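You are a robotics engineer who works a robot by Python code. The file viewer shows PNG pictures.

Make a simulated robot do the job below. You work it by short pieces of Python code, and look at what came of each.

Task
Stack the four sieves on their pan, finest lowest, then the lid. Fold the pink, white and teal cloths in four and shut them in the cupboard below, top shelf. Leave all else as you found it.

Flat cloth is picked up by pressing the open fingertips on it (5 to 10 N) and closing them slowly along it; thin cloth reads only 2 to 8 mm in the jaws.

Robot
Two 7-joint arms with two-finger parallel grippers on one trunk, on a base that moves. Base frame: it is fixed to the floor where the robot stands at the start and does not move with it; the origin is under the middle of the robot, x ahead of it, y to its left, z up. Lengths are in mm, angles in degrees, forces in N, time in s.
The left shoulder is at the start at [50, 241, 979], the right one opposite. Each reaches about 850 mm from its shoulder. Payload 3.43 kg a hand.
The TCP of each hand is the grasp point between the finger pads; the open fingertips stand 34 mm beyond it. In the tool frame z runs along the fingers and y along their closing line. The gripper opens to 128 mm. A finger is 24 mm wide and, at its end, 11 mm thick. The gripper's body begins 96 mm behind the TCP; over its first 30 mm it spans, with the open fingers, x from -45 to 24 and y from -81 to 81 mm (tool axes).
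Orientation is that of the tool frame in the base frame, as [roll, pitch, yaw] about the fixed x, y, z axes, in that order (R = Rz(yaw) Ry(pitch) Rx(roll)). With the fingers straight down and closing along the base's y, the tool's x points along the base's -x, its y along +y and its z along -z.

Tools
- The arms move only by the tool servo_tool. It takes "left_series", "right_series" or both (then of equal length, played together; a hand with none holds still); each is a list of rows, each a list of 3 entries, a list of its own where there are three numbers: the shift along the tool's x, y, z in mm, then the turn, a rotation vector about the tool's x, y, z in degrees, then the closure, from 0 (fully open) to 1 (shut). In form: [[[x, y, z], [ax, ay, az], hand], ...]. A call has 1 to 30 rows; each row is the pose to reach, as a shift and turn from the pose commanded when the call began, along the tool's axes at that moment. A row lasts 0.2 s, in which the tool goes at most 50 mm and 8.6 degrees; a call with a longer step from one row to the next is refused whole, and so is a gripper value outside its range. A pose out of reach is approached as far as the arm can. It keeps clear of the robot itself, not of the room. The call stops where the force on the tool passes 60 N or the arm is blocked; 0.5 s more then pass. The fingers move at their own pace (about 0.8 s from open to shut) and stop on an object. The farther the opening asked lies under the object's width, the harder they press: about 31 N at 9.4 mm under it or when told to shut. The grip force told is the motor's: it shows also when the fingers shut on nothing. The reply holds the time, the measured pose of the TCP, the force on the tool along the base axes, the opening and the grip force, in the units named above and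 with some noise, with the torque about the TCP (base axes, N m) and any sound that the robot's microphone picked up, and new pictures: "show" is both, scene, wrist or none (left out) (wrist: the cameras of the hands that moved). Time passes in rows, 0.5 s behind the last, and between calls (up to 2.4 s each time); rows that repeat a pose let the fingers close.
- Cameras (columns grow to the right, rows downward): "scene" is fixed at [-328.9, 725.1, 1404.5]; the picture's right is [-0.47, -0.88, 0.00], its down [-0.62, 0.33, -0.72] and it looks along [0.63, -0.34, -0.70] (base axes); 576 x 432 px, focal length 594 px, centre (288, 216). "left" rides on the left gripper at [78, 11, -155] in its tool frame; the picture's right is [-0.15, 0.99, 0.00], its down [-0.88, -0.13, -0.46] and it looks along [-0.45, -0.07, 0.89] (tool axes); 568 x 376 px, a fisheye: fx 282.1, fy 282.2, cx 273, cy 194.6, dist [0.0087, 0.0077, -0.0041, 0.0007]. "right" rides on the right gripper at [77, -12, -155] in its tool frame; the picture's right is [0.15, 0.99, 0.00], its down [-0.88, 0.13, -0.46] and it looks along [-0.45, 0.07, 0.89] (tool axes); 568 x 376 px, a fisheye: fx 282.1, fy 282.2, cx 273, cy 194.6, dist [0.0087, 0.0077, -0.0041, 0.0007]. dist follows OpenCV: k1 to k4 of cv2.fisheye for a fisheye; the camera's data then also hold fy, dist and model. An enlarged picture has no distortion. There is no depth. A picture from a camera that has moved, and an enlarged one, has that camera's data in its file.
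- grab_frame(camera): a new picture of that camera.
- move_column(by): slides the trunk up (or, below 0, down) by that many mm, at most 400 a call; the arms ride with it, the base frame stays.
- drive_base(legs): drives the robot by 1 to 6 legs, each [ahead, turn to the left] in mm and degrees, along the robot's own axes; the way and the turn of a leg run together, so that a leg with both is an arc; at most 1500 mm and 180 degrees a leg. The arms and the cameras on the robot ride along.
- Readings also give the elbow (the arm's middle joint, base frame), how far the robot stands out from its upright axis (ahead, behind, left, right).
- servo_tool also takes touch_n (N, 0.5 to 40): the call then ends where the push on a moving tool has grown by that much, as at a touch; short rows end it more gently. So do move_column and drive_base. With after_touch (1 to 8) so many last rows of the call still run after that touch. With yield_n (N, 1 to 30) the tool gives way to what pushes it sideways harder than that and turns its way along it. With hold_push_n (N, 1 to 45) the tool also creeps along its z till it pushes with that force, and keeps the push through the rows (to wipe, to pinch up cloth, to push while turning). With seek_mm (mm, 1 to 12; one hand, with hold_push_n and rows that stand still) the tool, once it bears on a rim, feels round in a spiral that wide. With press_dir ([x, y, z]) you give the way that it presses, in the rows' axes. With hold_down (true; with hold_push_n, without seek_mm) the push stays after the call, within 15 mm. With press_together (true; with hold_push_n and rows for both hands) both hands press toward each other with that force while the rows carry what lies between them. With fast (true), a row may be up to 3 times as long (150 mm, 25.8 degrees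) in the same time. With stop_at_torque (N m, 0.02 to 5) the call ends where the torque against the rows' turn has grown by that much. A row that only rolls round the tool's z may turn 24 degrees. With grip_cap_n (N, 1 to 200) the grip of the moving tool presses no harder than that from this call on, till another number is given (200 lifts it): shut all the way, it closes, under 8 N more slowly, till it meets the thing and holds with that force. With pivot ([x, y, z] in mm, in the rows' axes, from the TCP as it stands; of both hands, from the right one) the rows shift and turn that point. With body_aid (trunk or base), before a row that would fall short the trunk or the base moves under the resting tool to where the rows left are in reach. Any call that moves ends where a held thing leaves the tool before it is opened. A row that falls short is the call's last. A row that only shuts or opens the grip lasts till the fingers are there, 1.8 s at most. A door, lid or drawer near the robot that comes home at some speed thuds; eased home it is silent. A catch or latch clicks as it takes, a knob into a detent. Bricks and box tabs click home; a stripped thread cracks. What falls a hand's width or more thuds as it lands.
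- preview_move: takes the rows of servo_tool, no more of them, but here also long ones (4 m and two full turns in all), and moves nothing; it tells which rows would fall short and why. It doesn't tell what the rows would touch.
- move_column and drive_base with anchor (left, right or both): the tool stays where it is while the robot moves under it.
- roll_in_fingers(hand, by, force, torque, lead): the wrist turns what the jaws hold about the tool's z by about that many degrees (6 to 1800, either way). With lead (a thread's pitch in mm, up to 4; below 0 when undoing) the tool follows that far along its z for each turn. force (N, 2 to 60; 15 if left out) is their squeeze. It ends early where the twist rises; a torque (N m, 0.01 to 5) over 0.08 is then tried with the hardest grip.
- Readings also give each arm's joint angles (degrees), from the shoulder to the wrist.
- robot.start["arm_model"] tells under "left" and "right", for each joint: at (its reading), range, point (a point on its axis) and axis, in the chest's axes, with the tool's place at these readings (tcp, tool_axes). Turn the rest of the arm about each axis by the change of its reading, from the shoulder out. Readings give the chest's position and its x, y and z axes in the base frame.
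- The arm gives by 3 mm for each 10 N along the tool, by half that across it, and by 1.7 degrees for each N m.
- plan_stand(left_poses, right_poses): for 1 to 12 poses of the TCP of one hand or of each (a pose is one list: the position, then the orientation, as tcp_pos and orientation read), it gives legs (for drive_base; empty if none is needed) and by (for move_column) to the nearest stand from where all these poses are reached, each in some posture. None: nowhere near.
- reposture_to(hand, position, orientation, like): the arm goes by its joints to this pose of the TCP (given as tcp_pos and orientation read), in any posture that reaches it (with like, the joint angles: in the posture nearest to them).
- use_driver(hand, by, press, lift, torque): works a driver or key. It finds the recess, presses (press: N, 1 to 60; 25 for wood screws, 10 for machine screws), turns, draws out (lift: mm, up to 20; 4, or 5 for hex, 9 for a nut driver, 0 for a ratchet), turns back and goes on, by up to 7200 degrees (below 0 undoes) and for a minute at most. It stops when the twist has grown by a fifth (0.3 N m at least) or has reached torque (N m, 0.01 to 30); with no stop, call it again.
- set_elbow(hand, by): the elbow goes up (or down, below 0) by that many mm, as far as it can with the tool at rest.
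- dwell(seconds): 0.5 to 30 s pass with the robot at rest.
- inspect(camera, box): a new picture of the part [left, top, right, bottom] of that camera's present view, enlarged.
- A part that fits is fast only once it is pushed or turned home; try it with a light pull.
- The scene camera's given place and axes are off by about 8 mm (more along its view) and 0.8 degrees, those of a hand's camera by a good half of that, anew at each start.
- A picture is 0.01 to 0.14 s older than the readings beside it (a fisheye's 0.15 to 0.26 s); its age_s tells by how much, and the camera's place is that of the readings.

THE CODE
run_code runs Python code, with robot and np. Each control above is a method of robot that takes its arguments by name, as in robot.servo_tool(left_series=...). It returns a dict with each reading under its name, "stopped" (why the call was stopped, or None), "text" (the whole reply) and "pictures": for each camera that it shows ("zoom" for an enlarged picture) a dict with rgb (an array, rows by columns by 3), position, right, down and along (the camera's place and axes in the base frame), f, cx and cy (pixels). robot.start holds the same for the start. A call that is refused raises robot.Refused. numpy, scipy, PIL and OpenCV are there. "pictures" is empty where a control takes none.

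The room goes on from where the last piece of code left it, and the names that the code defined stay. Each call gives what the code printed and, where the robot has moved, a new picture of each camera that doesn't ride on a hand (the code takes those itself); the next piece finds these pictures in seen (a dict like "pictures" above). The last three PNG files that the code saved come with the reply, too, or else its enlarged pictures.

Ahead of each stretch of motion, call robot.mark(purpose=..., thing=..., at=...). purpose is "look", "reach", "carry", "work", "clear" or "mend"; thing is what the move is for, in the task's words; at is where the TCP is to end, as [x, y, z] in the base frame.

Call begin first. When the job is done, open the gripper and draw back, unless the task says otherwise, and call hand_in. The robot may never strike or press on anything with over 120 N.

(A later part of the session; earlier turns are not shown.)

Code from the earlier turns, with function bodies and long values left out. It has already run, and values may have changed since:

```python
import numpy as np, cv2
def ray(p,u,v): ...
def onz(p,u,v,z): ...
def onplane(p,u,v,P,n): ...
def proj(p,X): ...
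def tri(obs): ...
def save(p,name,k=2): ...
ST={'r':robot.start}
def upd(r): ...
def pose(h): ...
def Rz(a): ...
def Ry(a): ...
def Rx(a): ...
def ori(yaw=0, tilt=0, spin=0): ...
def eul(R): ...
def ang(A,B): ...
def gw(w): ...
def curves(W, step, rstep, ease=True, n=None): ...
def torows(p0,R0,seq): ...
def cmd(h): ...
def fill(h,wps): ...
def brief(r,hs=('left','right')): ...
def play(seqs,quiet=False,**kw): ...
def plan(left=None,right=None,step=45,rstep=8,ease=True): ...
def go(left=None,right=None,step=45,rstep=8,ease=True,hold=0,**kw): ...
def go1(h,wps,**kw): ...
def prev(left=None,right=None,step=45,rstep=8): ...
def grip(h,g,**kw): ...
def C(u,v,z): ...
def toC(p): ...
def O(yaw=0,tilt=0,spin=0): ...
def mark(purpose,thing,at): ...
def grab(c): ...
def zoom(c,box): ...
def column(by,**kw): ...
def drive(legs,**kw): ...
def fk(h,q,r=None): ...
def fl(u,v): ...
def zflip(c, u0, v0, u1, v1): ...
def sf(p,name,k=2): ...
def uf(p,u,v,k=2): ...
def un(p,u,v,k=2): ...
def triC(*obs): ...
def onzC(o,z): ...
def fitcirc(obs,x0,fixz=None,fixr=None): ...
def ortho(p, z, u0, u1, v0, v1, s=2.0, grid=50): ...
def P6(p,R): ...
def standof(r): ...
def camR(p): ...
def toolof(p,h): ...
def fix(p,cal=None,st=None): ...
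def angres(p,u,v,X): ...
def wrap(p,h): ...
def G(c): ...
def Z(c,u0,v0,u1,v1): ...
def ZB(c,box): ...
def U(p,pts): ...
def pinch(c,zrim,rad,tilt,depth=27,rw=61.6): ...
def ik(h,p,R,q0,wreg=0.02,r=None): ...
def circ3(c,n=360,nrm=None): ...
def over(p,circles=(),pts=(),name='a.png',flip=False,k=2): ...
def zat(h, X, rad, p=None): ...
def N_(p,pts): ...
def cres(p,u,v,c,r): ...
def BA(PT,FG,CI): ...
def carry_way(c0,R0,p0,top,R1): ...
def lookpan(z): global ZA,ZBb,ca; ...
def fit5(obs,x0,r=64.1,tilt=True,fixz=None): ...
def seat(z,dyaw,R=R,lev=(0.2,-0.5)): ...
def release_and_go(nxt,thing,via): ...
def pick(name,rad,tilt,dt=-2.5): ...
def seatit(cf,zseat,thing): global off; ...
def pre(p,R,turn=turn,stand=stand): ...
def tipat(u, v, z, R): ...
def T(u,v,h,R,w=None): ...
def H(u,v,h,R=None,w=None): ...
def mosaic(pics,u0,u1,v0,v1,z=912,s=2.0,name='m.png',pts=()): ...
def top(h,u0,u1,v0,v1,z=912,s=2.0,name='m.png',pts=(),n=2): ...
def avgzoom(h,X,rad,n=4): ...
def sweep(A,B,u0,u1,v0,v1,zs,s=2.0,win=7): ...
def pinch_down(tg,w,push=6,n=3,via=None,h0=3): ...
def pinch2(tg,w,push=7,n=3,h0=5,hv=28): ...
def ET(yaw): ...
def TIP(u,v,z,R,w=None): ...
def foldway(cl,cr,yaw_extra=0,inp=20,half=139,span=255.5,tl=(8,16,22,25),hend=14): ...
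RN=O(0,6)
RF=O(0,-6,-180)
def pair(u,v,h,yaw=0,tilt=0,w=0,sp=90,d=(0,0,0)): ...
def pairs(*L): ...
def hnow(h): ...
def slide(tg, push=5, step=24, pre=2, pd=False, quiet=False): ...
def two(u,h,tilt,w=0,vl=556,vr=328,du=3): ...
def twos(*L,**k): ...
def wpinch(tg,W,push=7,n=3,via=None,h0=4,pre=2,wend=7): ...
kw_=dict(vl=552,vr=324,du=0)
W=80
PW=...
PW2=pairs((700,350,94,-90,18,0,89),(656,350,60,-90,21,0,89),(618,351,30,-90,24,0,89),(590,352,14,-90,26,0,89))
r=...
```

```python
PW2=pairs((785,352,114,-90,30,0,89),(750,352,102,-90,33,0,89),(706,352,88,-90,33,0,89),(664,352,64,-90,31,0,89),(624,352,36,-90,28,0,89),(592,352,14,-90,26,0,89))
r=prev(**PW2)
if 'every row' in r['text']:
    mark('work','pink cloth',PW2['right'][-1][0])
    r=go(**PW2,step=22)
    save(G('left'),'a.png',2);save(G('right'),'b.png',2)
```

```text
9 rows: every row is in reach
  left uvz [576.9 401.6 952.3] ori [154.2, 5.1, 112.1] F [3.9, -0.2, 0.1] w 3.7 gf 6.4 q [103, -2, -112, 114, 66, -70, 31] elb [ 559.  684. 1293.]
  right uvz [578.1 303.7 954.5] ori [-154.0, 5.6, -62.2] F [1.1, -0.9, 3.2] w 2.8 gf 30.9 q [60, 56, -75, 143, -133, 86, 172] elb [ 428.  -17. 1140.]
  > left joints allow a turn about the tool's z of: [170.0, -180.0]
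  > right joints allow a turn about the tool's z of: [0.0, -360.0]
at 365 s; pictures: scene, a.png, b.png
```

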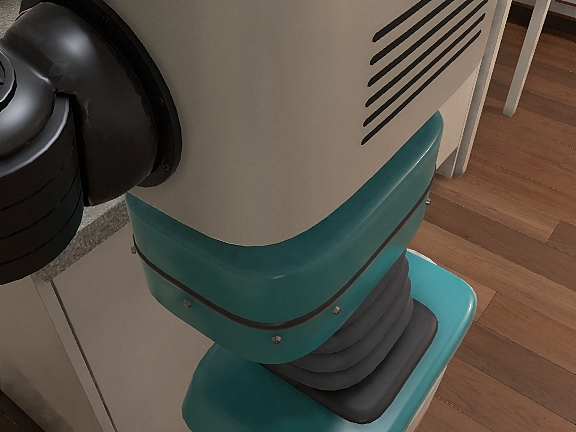

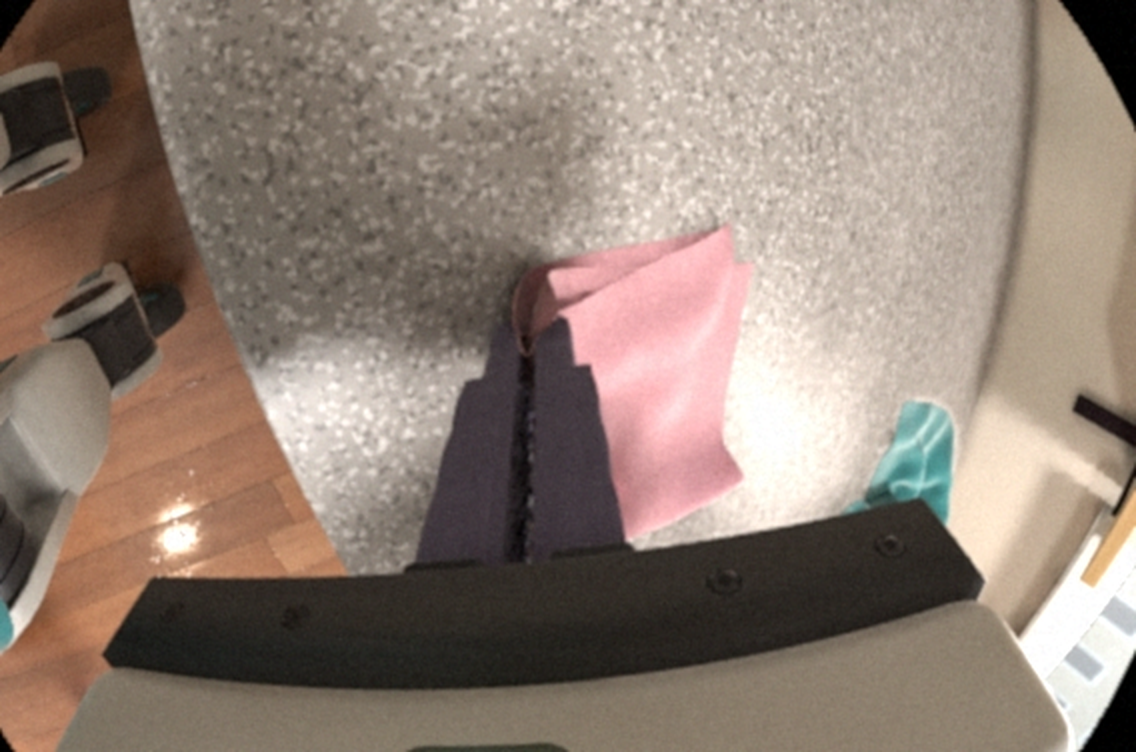

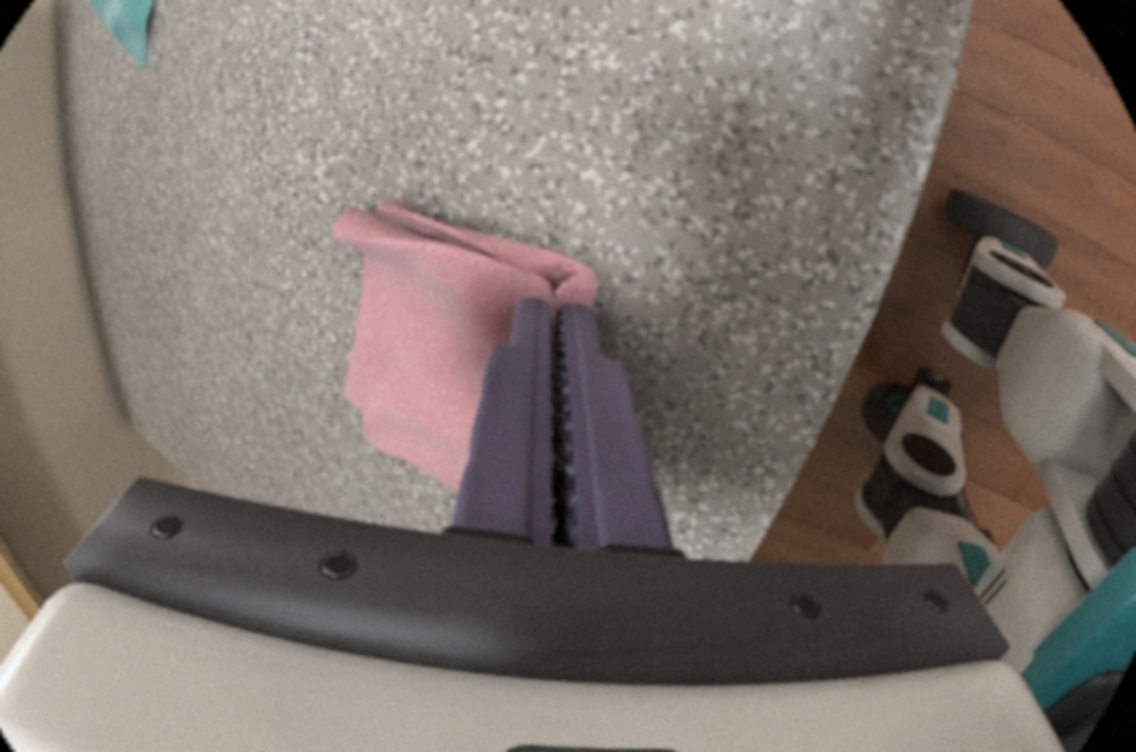

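```python
PW=pairs((590,352,16,-90,25,22,89),(570,352,36,-90,16,28,89),(570,352,70,-90,8,34,89))
PW['left'].append(H(610,480,120,O(0,6,-50),30));PW['right'].append(H(595,305,90,O(0,6,145),20))
r=prev(**PW)
if 'every row' in r['text']:
    mark('clear','pink cloth',PW['right'][-1][0])
    S=plan(PW['left'][1:],PW['right'][1:],step=28)
    for h in S: S[h]=[PW[h][0]]*2+[(p,R,min(g,gw(20))) for p,R,g in S[h]]
    r=play(S)
    top('left',480,760,240,480,s=2.5,name='a.png');top('right',480,760,240,480,s=2.5,name='b.png')
```

```text
11 rows: every row is in reach
  left uvz [ 606.8  480.8 1061.4] ori [175.5, 3.5, 154.9] F [1.8, 0.9, -0.9] w 30.7 gf 0.1 q [111, 15, -99, 104, 103, -81, 36] elb [ 542.  776. 1335.]
  right uvz [ 592.1  304.6 1032.6] ori [-176.7, -4.7, -10.1] F [2.6, -1.9, 2.4] w 24.8 gf 0.0 q [79, 45, -70, 124, -94, 102, 112] elb [ 491.   24. 1194.]
  > left joints allow a turn about the tool's z of: [210.0, -170.0]
  > right joints allow a turn about the tool's z of: [60.0, -280.0]
at 369 s; pictures: scene, a.png, b.png
```

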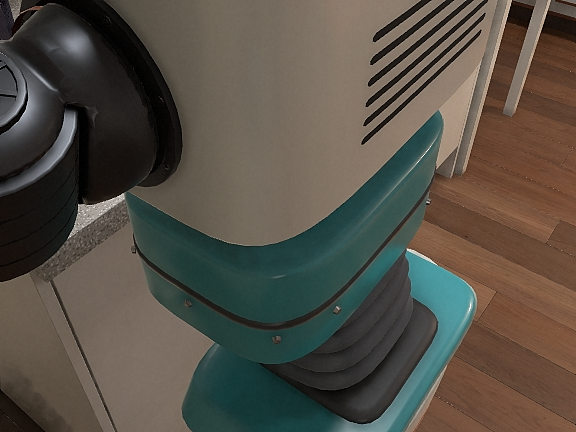

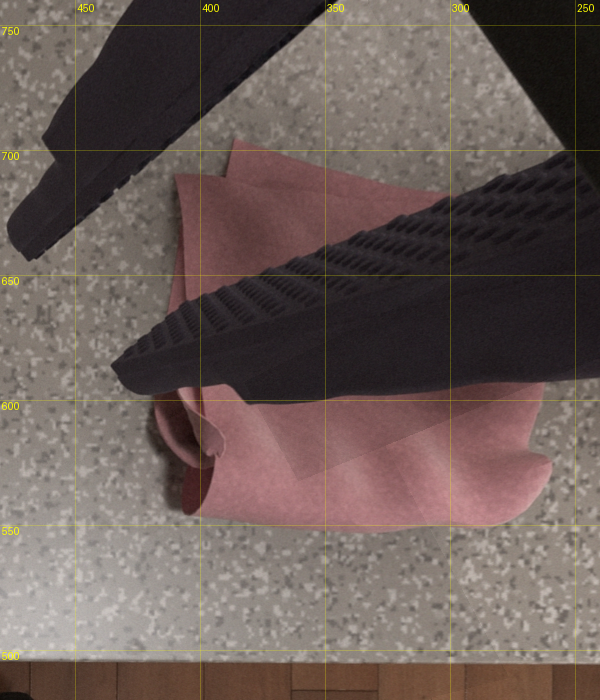

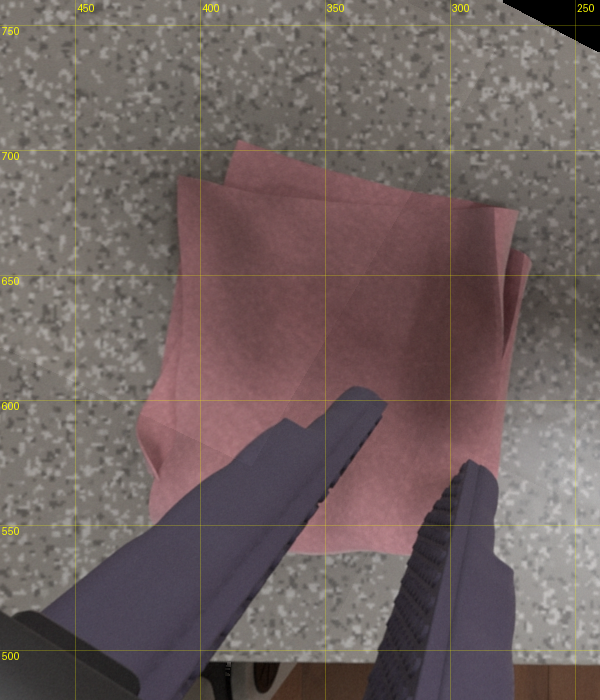

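```python
Za=zat('left',(590,400,925),60);Zb=zat('right',(600,400,925),70);save(Za,'a.png',2);save(Zb,'b.png',2);print(toC(Za['position']),toC(Zb['position']))
```

```text
[ 553.   549.8 1210.9] [ 642.8  271.2 1189.2]
at 369 s; pictures: a.png, b.png
```

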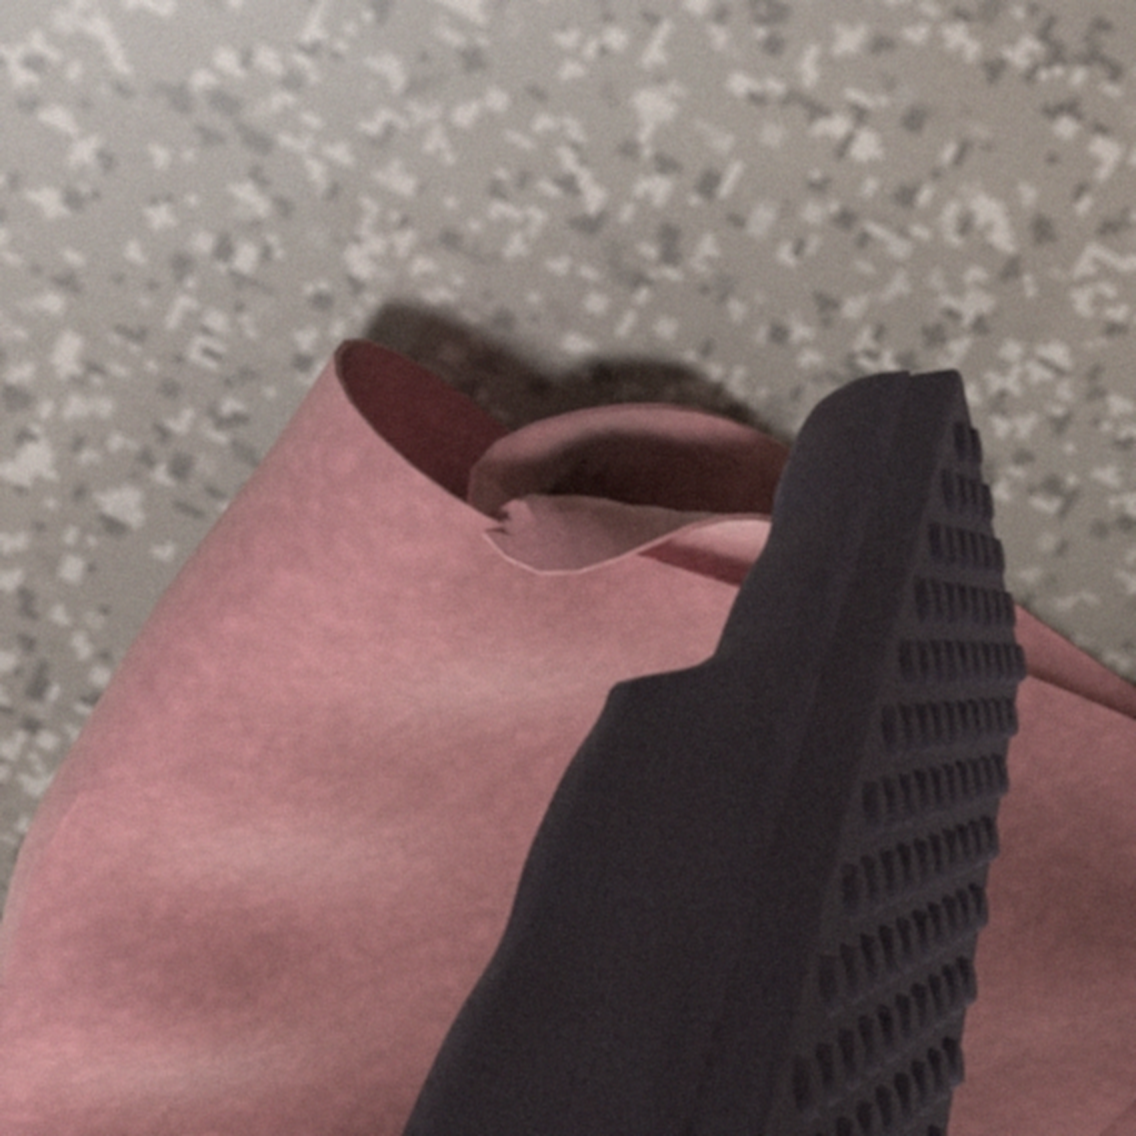

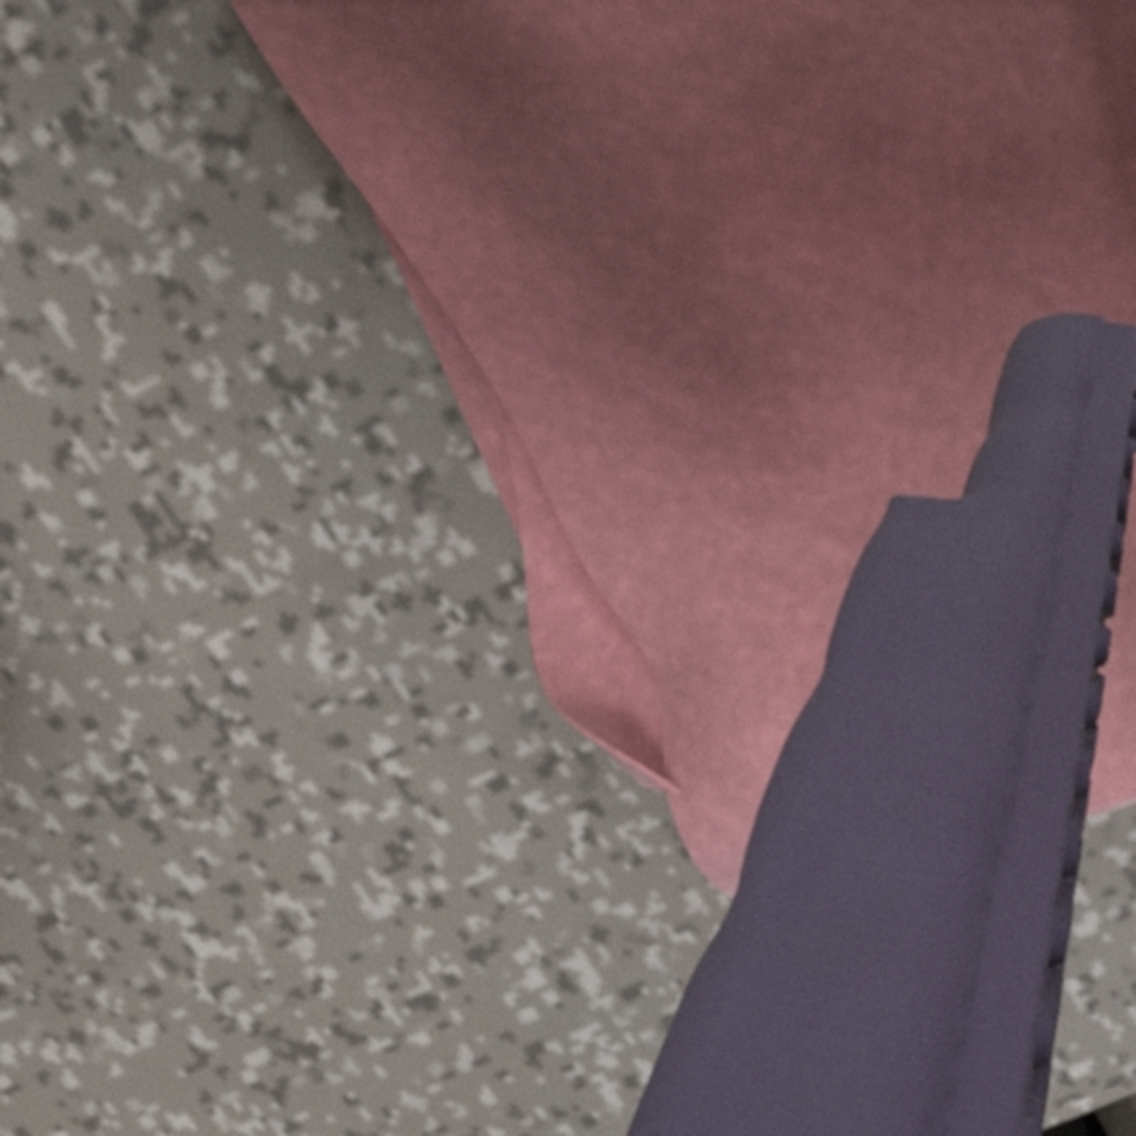

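```python
RS=O(0,3,175)
Wr=[H(597,335,45,O(0,4,165),0),H(597,340,22,RS,0),H(597,340,6,RS,0)]
Wl=[H(620,540,125,O(0,6,-25),20),H(630,600,128,O(0,6,5),10),H(635,640,130,O(0,6,25),0)]
r=prev(left=Wl,right=Wr);r2=prev(right=Wr+[H(560,250,4,RS,0),H(518,182,4,RS,0)])
if 'every row' in r['text'] and 'every row' in r2['text']:
    mark('reach','pink cloth',Wr[-1][0])
    r=go(left=Wl,right=Wr,step=36,quiet=True)
    mark('carry','pink cloth',H(518,182,4,RS,0)[0])
    r=slide({'right':[(560,250,RS),(518,182,RS)]},pre=4)
    save(G('right'),'b.png',2);top('right',440,660,20,300,s=2.5,name='a.png')
```

```text
11 rows: every row is in reach
10 rows: every row is in reach
  right uvz [517.1 182.6 946.7] ori [-179.8, -3.0, 19.9] F [3.9, 0.3, 7.2] w 0.0 gf 24.4 q [66, 77, -75, 138, -102, 86, 66] elb [ 342.  -69. 1198.]
  > right joints allow a turn about the tool's z of: [100.0, -230.0]
at 374 s; pictures: scene, b.png, a.png
```

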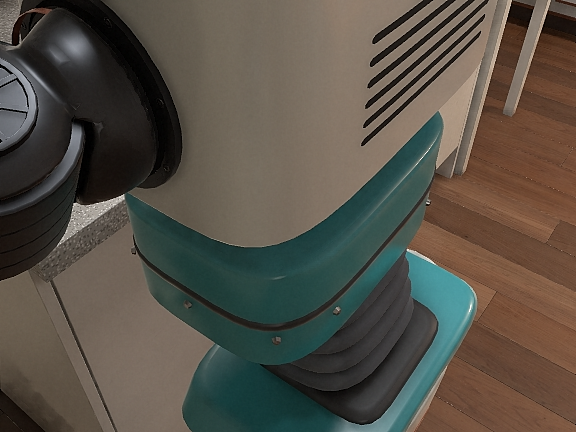

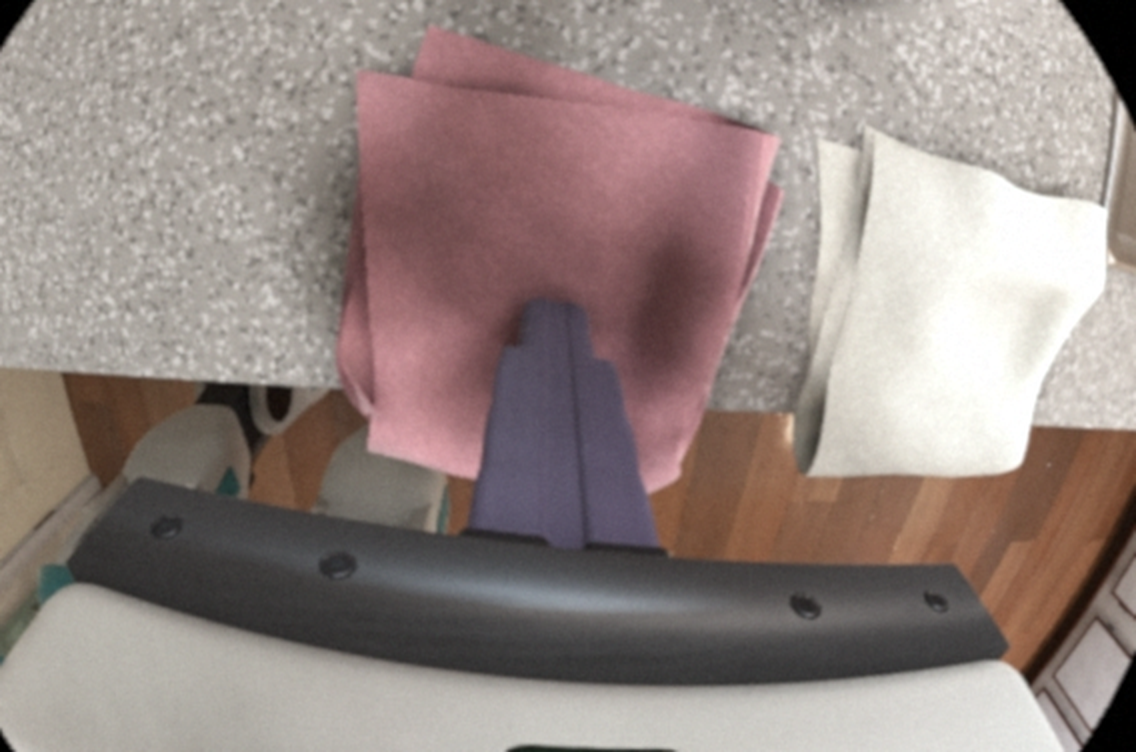

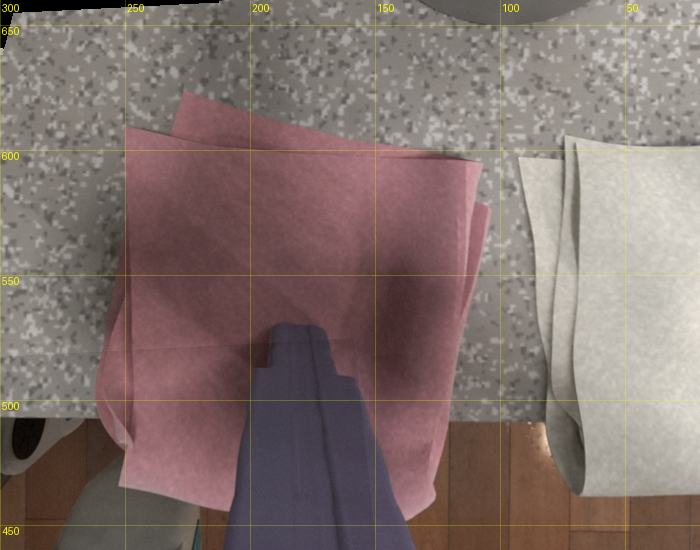

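```python
Wr=[H(519,183,42,RS,0),H(585,275,110,O(0,5,-160),0),H(730,305,120,O(0,12,-120),0),H(865,262,75,O(0,20,-100),0)]
r=prev(right=Wr+[H(912,208,4,O(0,21,-100),0)])
if 'every row' in r['text']:
    mark('reach','teal cloth',Wr[-1][0])
    r=go(right=Wr,step=40)
    save(G('right'),'b.png',2);top('right',760,1080,0,300,s=2.5,name='a.png');save(G('left'),'c.png',2)
```

```text
17 rows: every row is in reach
  right uvz [ 852.9  261.6 1014. ] ori [160.5, -3.4, 105.7] F [2.6, -0.8, 3.0] w 0.0 gf 24.4 q [85, 32, -80, 73, -108, 80, -39] elb [ 533.   81. 1209.]
  > right joints allow a turn about the tool's z of: [230.0, -130.0]
at 378 s; pictures: scene, b.png, a.png, c.png
```

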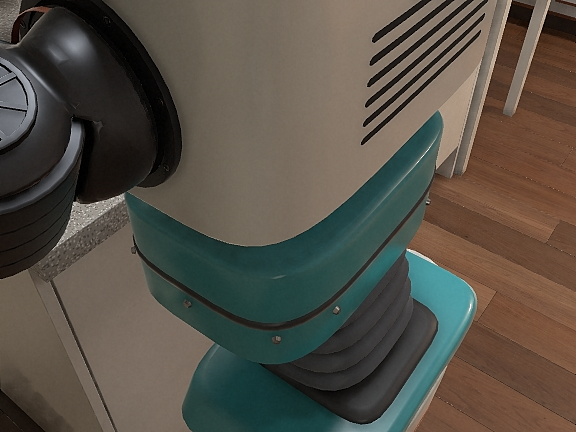

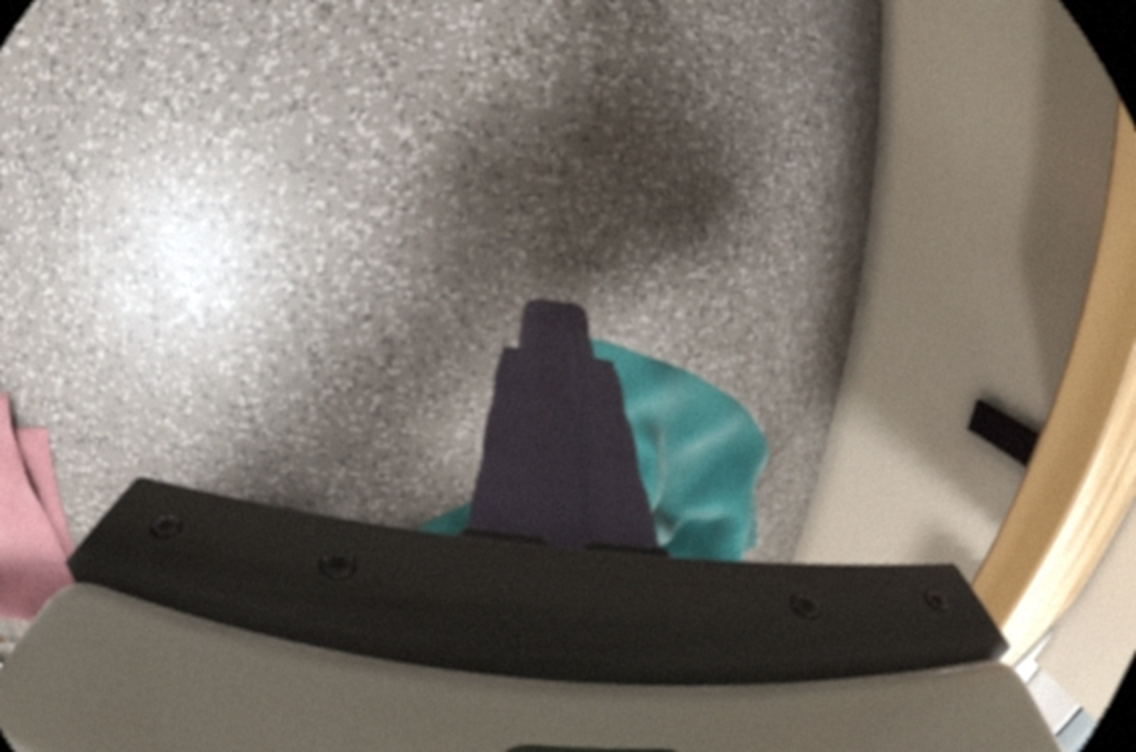

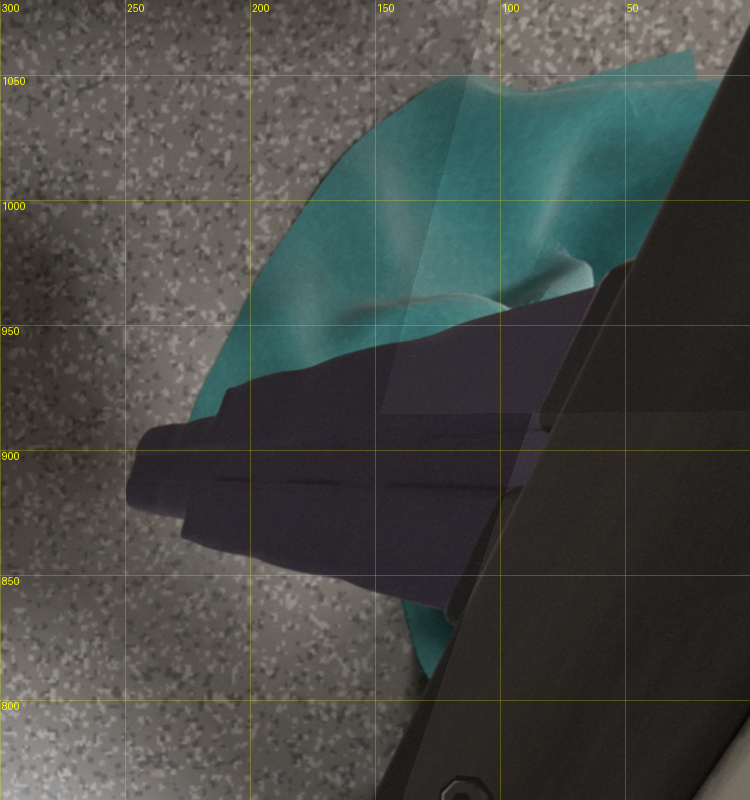

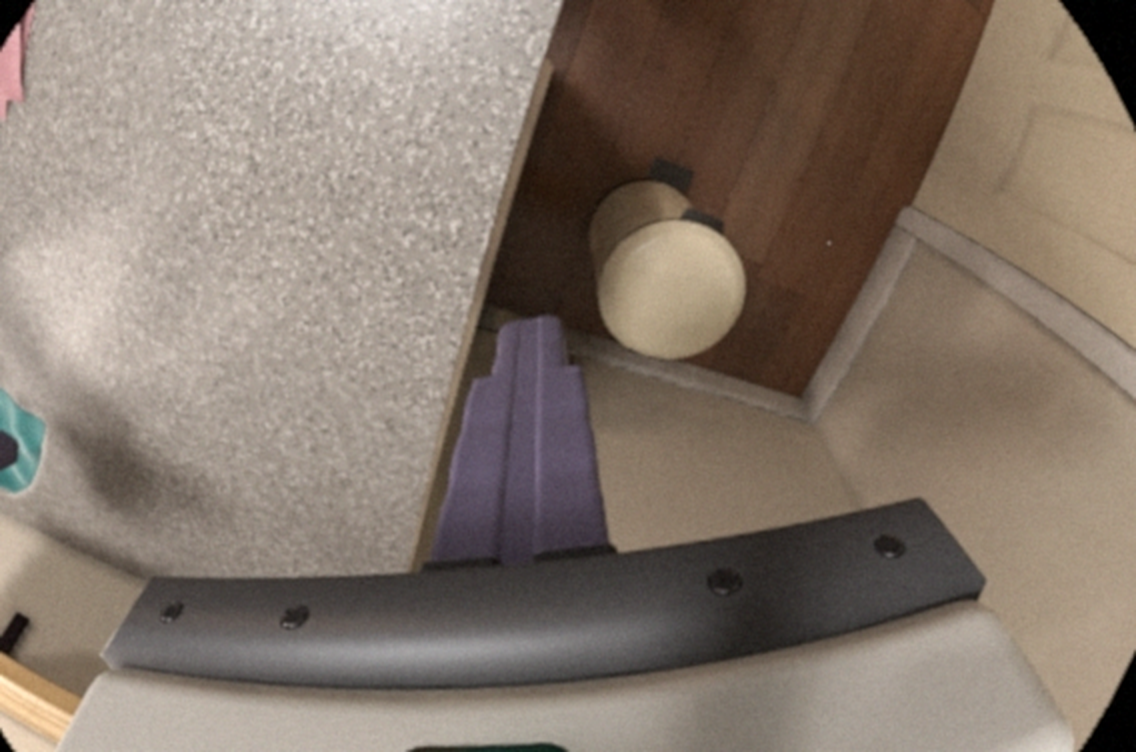

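```python
def stackclear(P):
    out=[]
    for i in range(2,7):
        for t in np.linspace(0,1,12):
            x=toC(P[i]+(P[i+1]-P[i])*t);r_=np.hypot(x[0]-714.9,x[1]-102.1)
            d1=np.hypot(max(r_-66,0),max(x[2]-1098,0));d2=np.hypot(max(r_-15,0),max(x[2]-1127,0));out.append((min(d1,d2),i,x.round()))
    return min(out,key=lambda a:a[0])
q0=np.array(ST['r']['right_joint angles'])
print(stackclear(fk('right',q0)[0]))
for tl in(21,25):
  for yw in (0,-12):
    Rt_=O(yw,tl,-100-yw);p_=H(921,205,6,Rt_)[0]
    qq,e=ik('right',p_,Rt_,q0);P,_=fk('right',qq);print(tl,yw,qq.round(),round(e,2),toC(P[3]).round(),stackclear(P))
```

```text
(np.float64(116.11034965294508), 4, array([ 647.,  153., 1220.]))
21 0 [  80.   28.  -81.   51. -109.   69.  -55.] 0.01 [ 541.  104. 1182.] (np.float64(59.25652813103313), 4, array([ 705.,  154., 1173.]))
21 -12 [  81.   25.  -83.   50. -112.   71.  -52.] 0.01 [ 547.  116. 1186.] (np.float64(69.27690132929224), 4, array([ 692.,  162., 1176.]))
25 0 [  79.   32.  -81.   59. -112.   65.  -50.] 0.01 [ 531.   86. 1178.] (np.float64(52.91418312161034), 4, array([ 692.,  146., 1167.]))
25 -12 [  80.   29.  -84.   58. -115.   68.  -47.] 0.0 [ 539.   99. 1183.] (np.float64(65.52874163926327), 4, array([ 680.,  156., 1170.]))
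at 378 s; pictures: none, as the robot has not moved
```

```python
Rt_=O(-12,21,-88)
mark('reach','teal cloth',H(920,205,6,Rt_)[0])
r=upd(robot.set_elbow(hand='right',by=75));brief(r,['right'])
q0=np.array(ST['r']['right_joint angles'])
qq,e=ik('right',H(920,205,6,Rt_)[0],Rt_,q0);P,_=fk('right',qq);print(qq.round(),round(e,2),toC(P[3]).round(),stackclear(P))
```

```text
right uvz [ 853.3  262.3 1014.9] ori [160.4, -3.4, 105.6] F [2.5, -1.7, 3.3] w 0.0 gf 23.5 q [102, 30, -110, 73, -89, 65, -36] elb [ 532.   87. 1281.]
[  93.   24. -111.   51.  -90.   60.  -50.] 0.01 [ 551.  120. 1235.] (np.float64(91.15367679993096), 4, array([ 711.,  172., 1199.]))
at 379 s; pictures: scene
```

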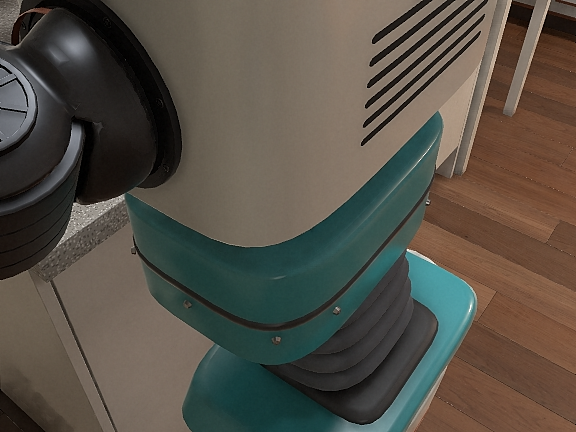

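```python
Wr=[H(912,210,28,Rt_,0),H(920,205,6.5,Rt_,0)]
Dr=[(900,330,O(8,18,-102)),(845,450,O(20,14,-108)),(768,535,O(30,9,-112))]
r=prev(right=Wr+[H(u,v,5,R) for u,v,R in Dr])
if 'every row' in r['text']:
    r=go(right=Wr,step=26)
    print(stackclear(fk('right',ST['r']['right_joint angles'])[0]))
    save(G('right'),'b.png',2)
```

```text
12 rows: every row is in reach
  right uvz [908.2 207.4 946.7] ori [159.2, 0.5, 104.7] F [2.3, -1.8, 3.6] w 0.0 gf 24.1 q [92, 24, -110, 50, -89, 60, -50] elb [ 552.  121. 1232.]
  > right joints allow a turn about the tool's z of: [220.0, -120.0]
(np.float64(89.4441808610581), 4, array([ 711.,  172., 1197.]))
at 380 s; pictures: scene, b.png
```

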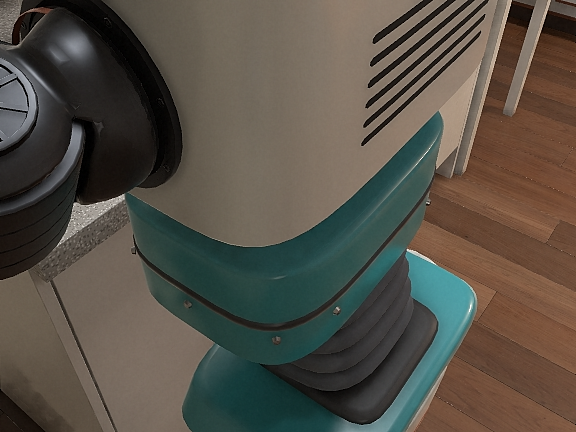

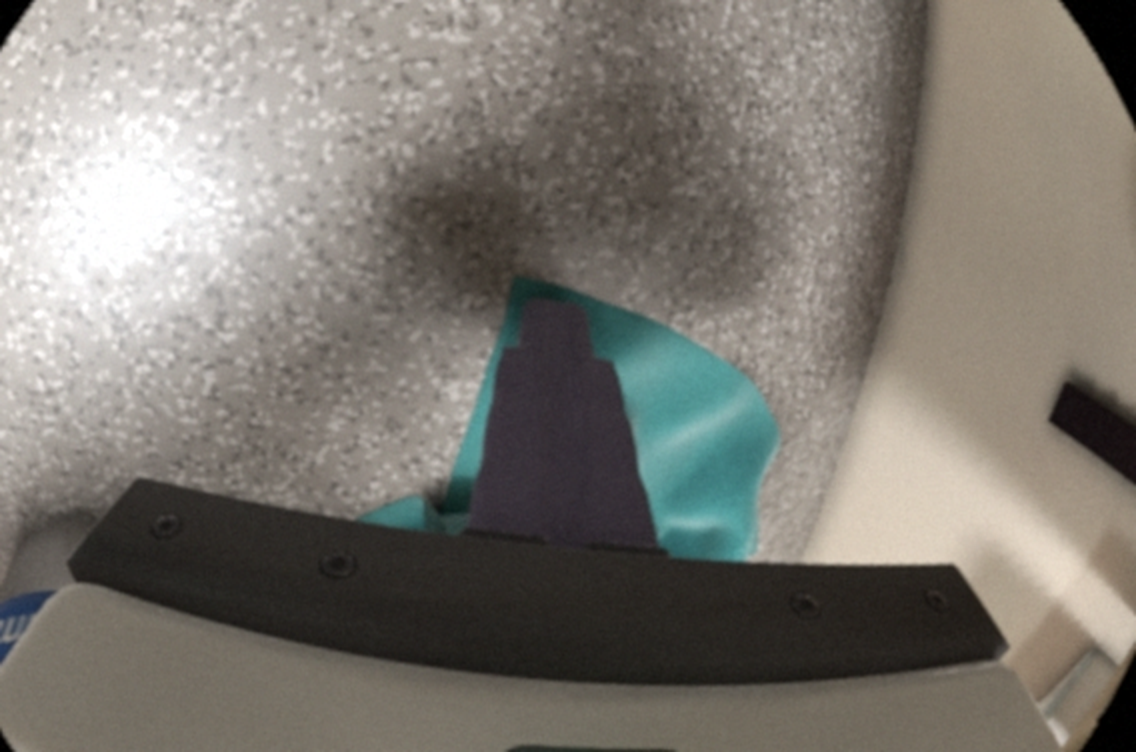

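```python
Dr=[(903,320,O(8,18,-102)),(858,425,O(19,15,-108)),(790,505,O(28,11,-112))]
r=prev(right=[H(u,v,5,R) for u,v,R in Dr])
if 'every row' in r['text']:
    mark('work','teal cloth',H(790,505,4,Dr[-1][2])[0])
    r=slide({'right':Dr},push=5,pre=3,step=24)
    save(G('right'),'b.png',2);save(G('left'),'c.png',2);top('right',600,1080,80,560,s=1.8,name='a.png')
```

```text
9 rows: every row is in reach
  right uvz [786.4 500.2 946.9] ori [169.7, -4.2, 121.2] F [4.0, -1.9, 6.1] w 0.0 gf 24.4 q [92, 1, -104, 59, -86, 68, -37] elb [ 571.  242. 1235.]
  > right joints allow a turn about the tool's z of: [210.0, -130.0]
at 385 s; pictures: scene, b.png, c.png, a.png
```

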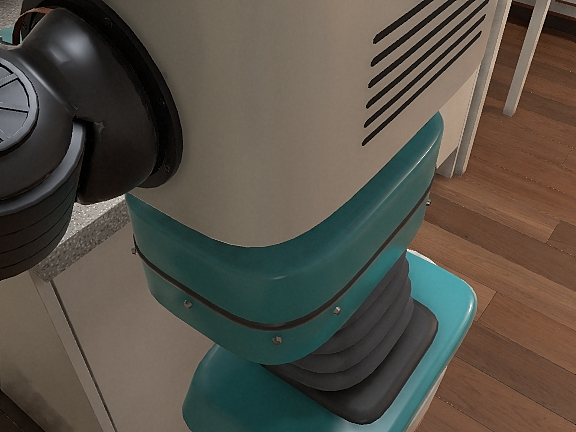

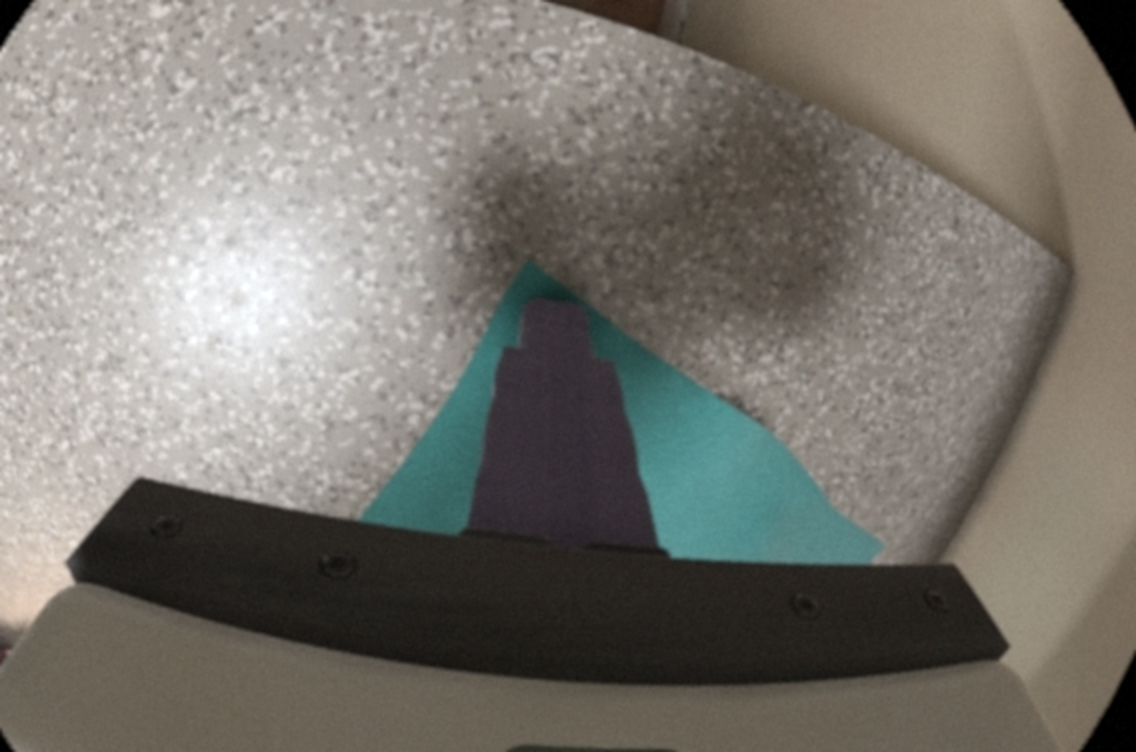

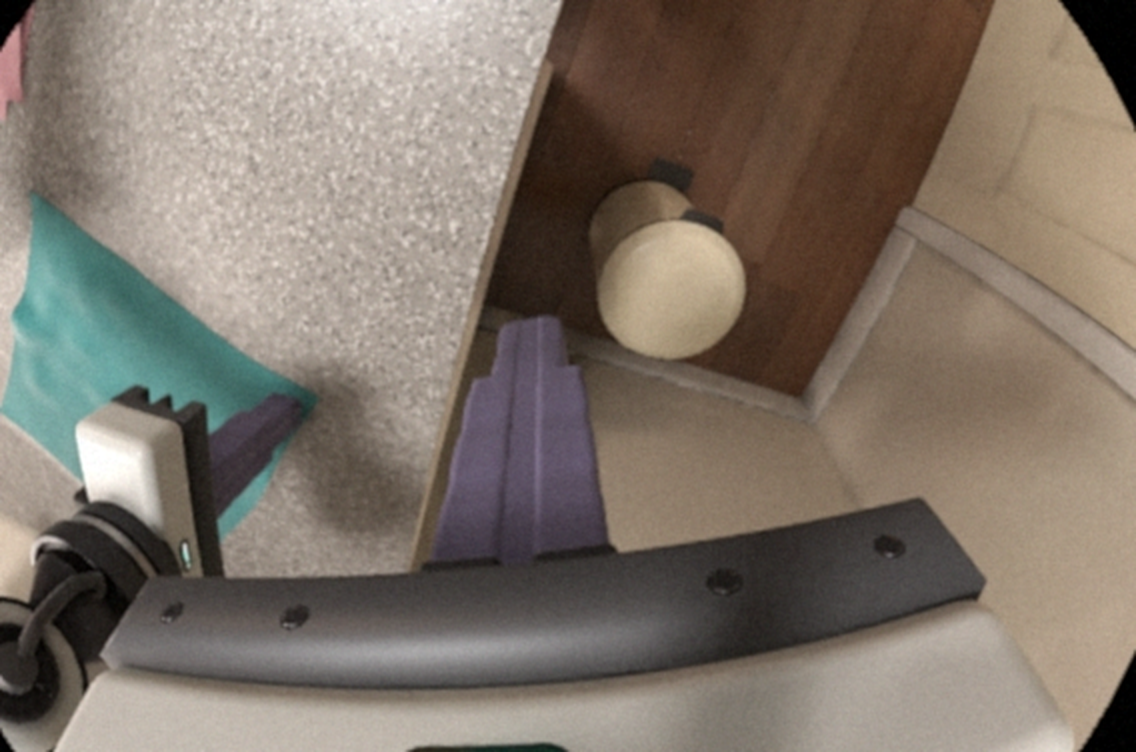

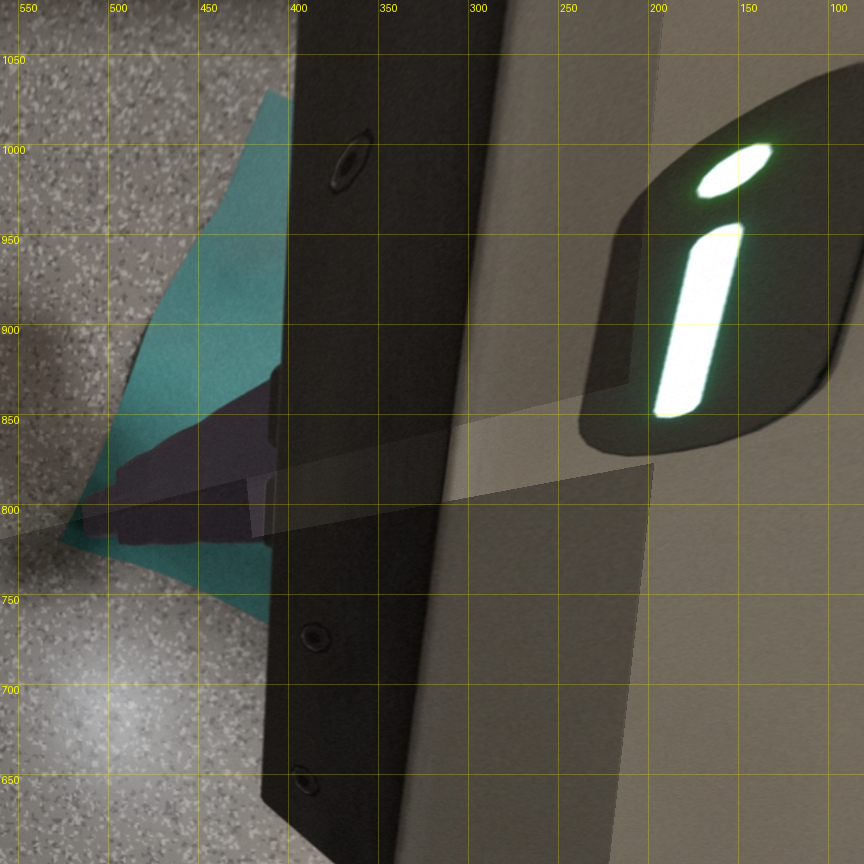

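```python
pl=G('left');print(onzC(un(pl,32,192),912),onzC(un(pl,317,398),912),onzC(un(pl,12,318),912))
top('left',600,1060,120,560,s=1.8,name='a.png')
```

```text
[676.2 260.4 912. ] [782.1 519.9 912. ] [795.4 210.3 912. ]
at 385 s; pictures: a.png
```

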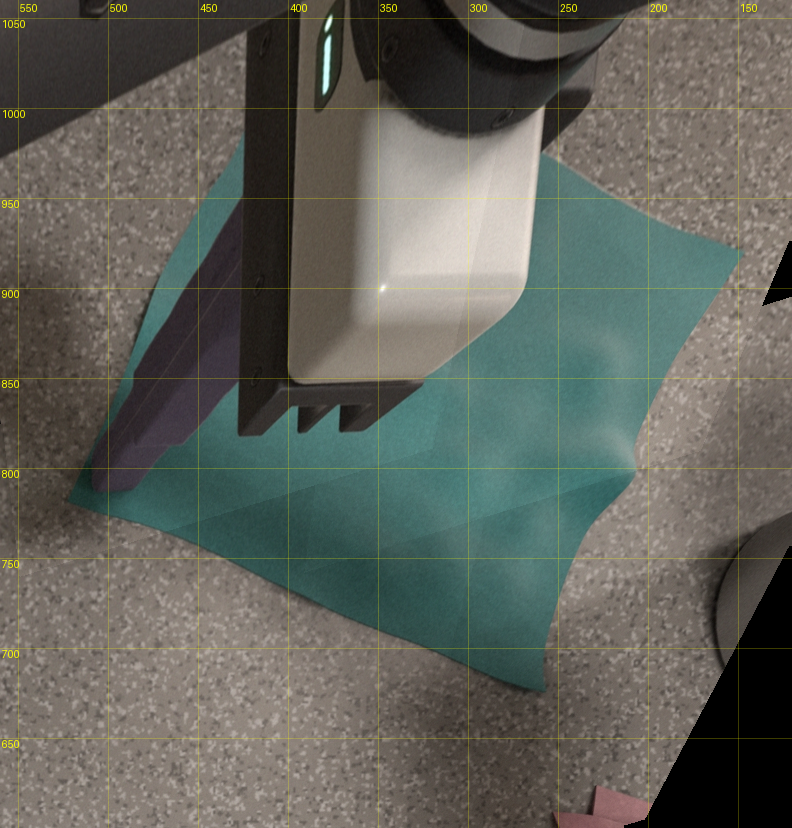

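```python
RLp=O(-21,8,69);RRp=O(0,3,-112)
Wr=[H(788,502,35,O(28,10,-114),0),H(740,380,60,O(10,6,-112),0),H(700,280,45,RRp,0),H(697,272,22,RRp,0),H(697,272,3.5,RRp,0)]
Wl=[H(640,638,128,O(0,6,27),0),H(700,600,105,O(-10,7,45),0),H(778,515,50,RLp,0),H(790,504,22,RLp,0),H(790,504,4.5,RLp,0)]
r=prev(left=Wl,right=Wr)
if 'every row' in r['text']:
    mark('reach','teal cloth',Wr[-1][0])
    r=go(left=Wl,right=Wr,step=38)
    save(G('right'),'b.png',2);save(G('left'),'a.png',2)
```

```text
10 rows: every row is in reach
  left uvz [786.  506.3 947.3] ori [-173.0, 2.8, -106.9] F [1.2, -0.1, 1.7] w 0.0 gf 24.1 q [95, 7, -110, 64, 99, -68, 102] elb [ 565.  737. 1252.]
  right uvz [694.1 272.9 946.3] ori [177.6, -1.0, 93.4] F [3.8, -1.2, 2.0] w 0.0 gf 24.2 q [99, 40, -110, 98, -87, 73, -11] elb [ 507.   43. 1260.]
  > left joints allow a turn about the tool's z of: [270.0, -70.0]
  > right joints allow a turn about the tool's z of: [180.0, -160.0]
at 387 s; pictures: scene, b.png, a.png
```

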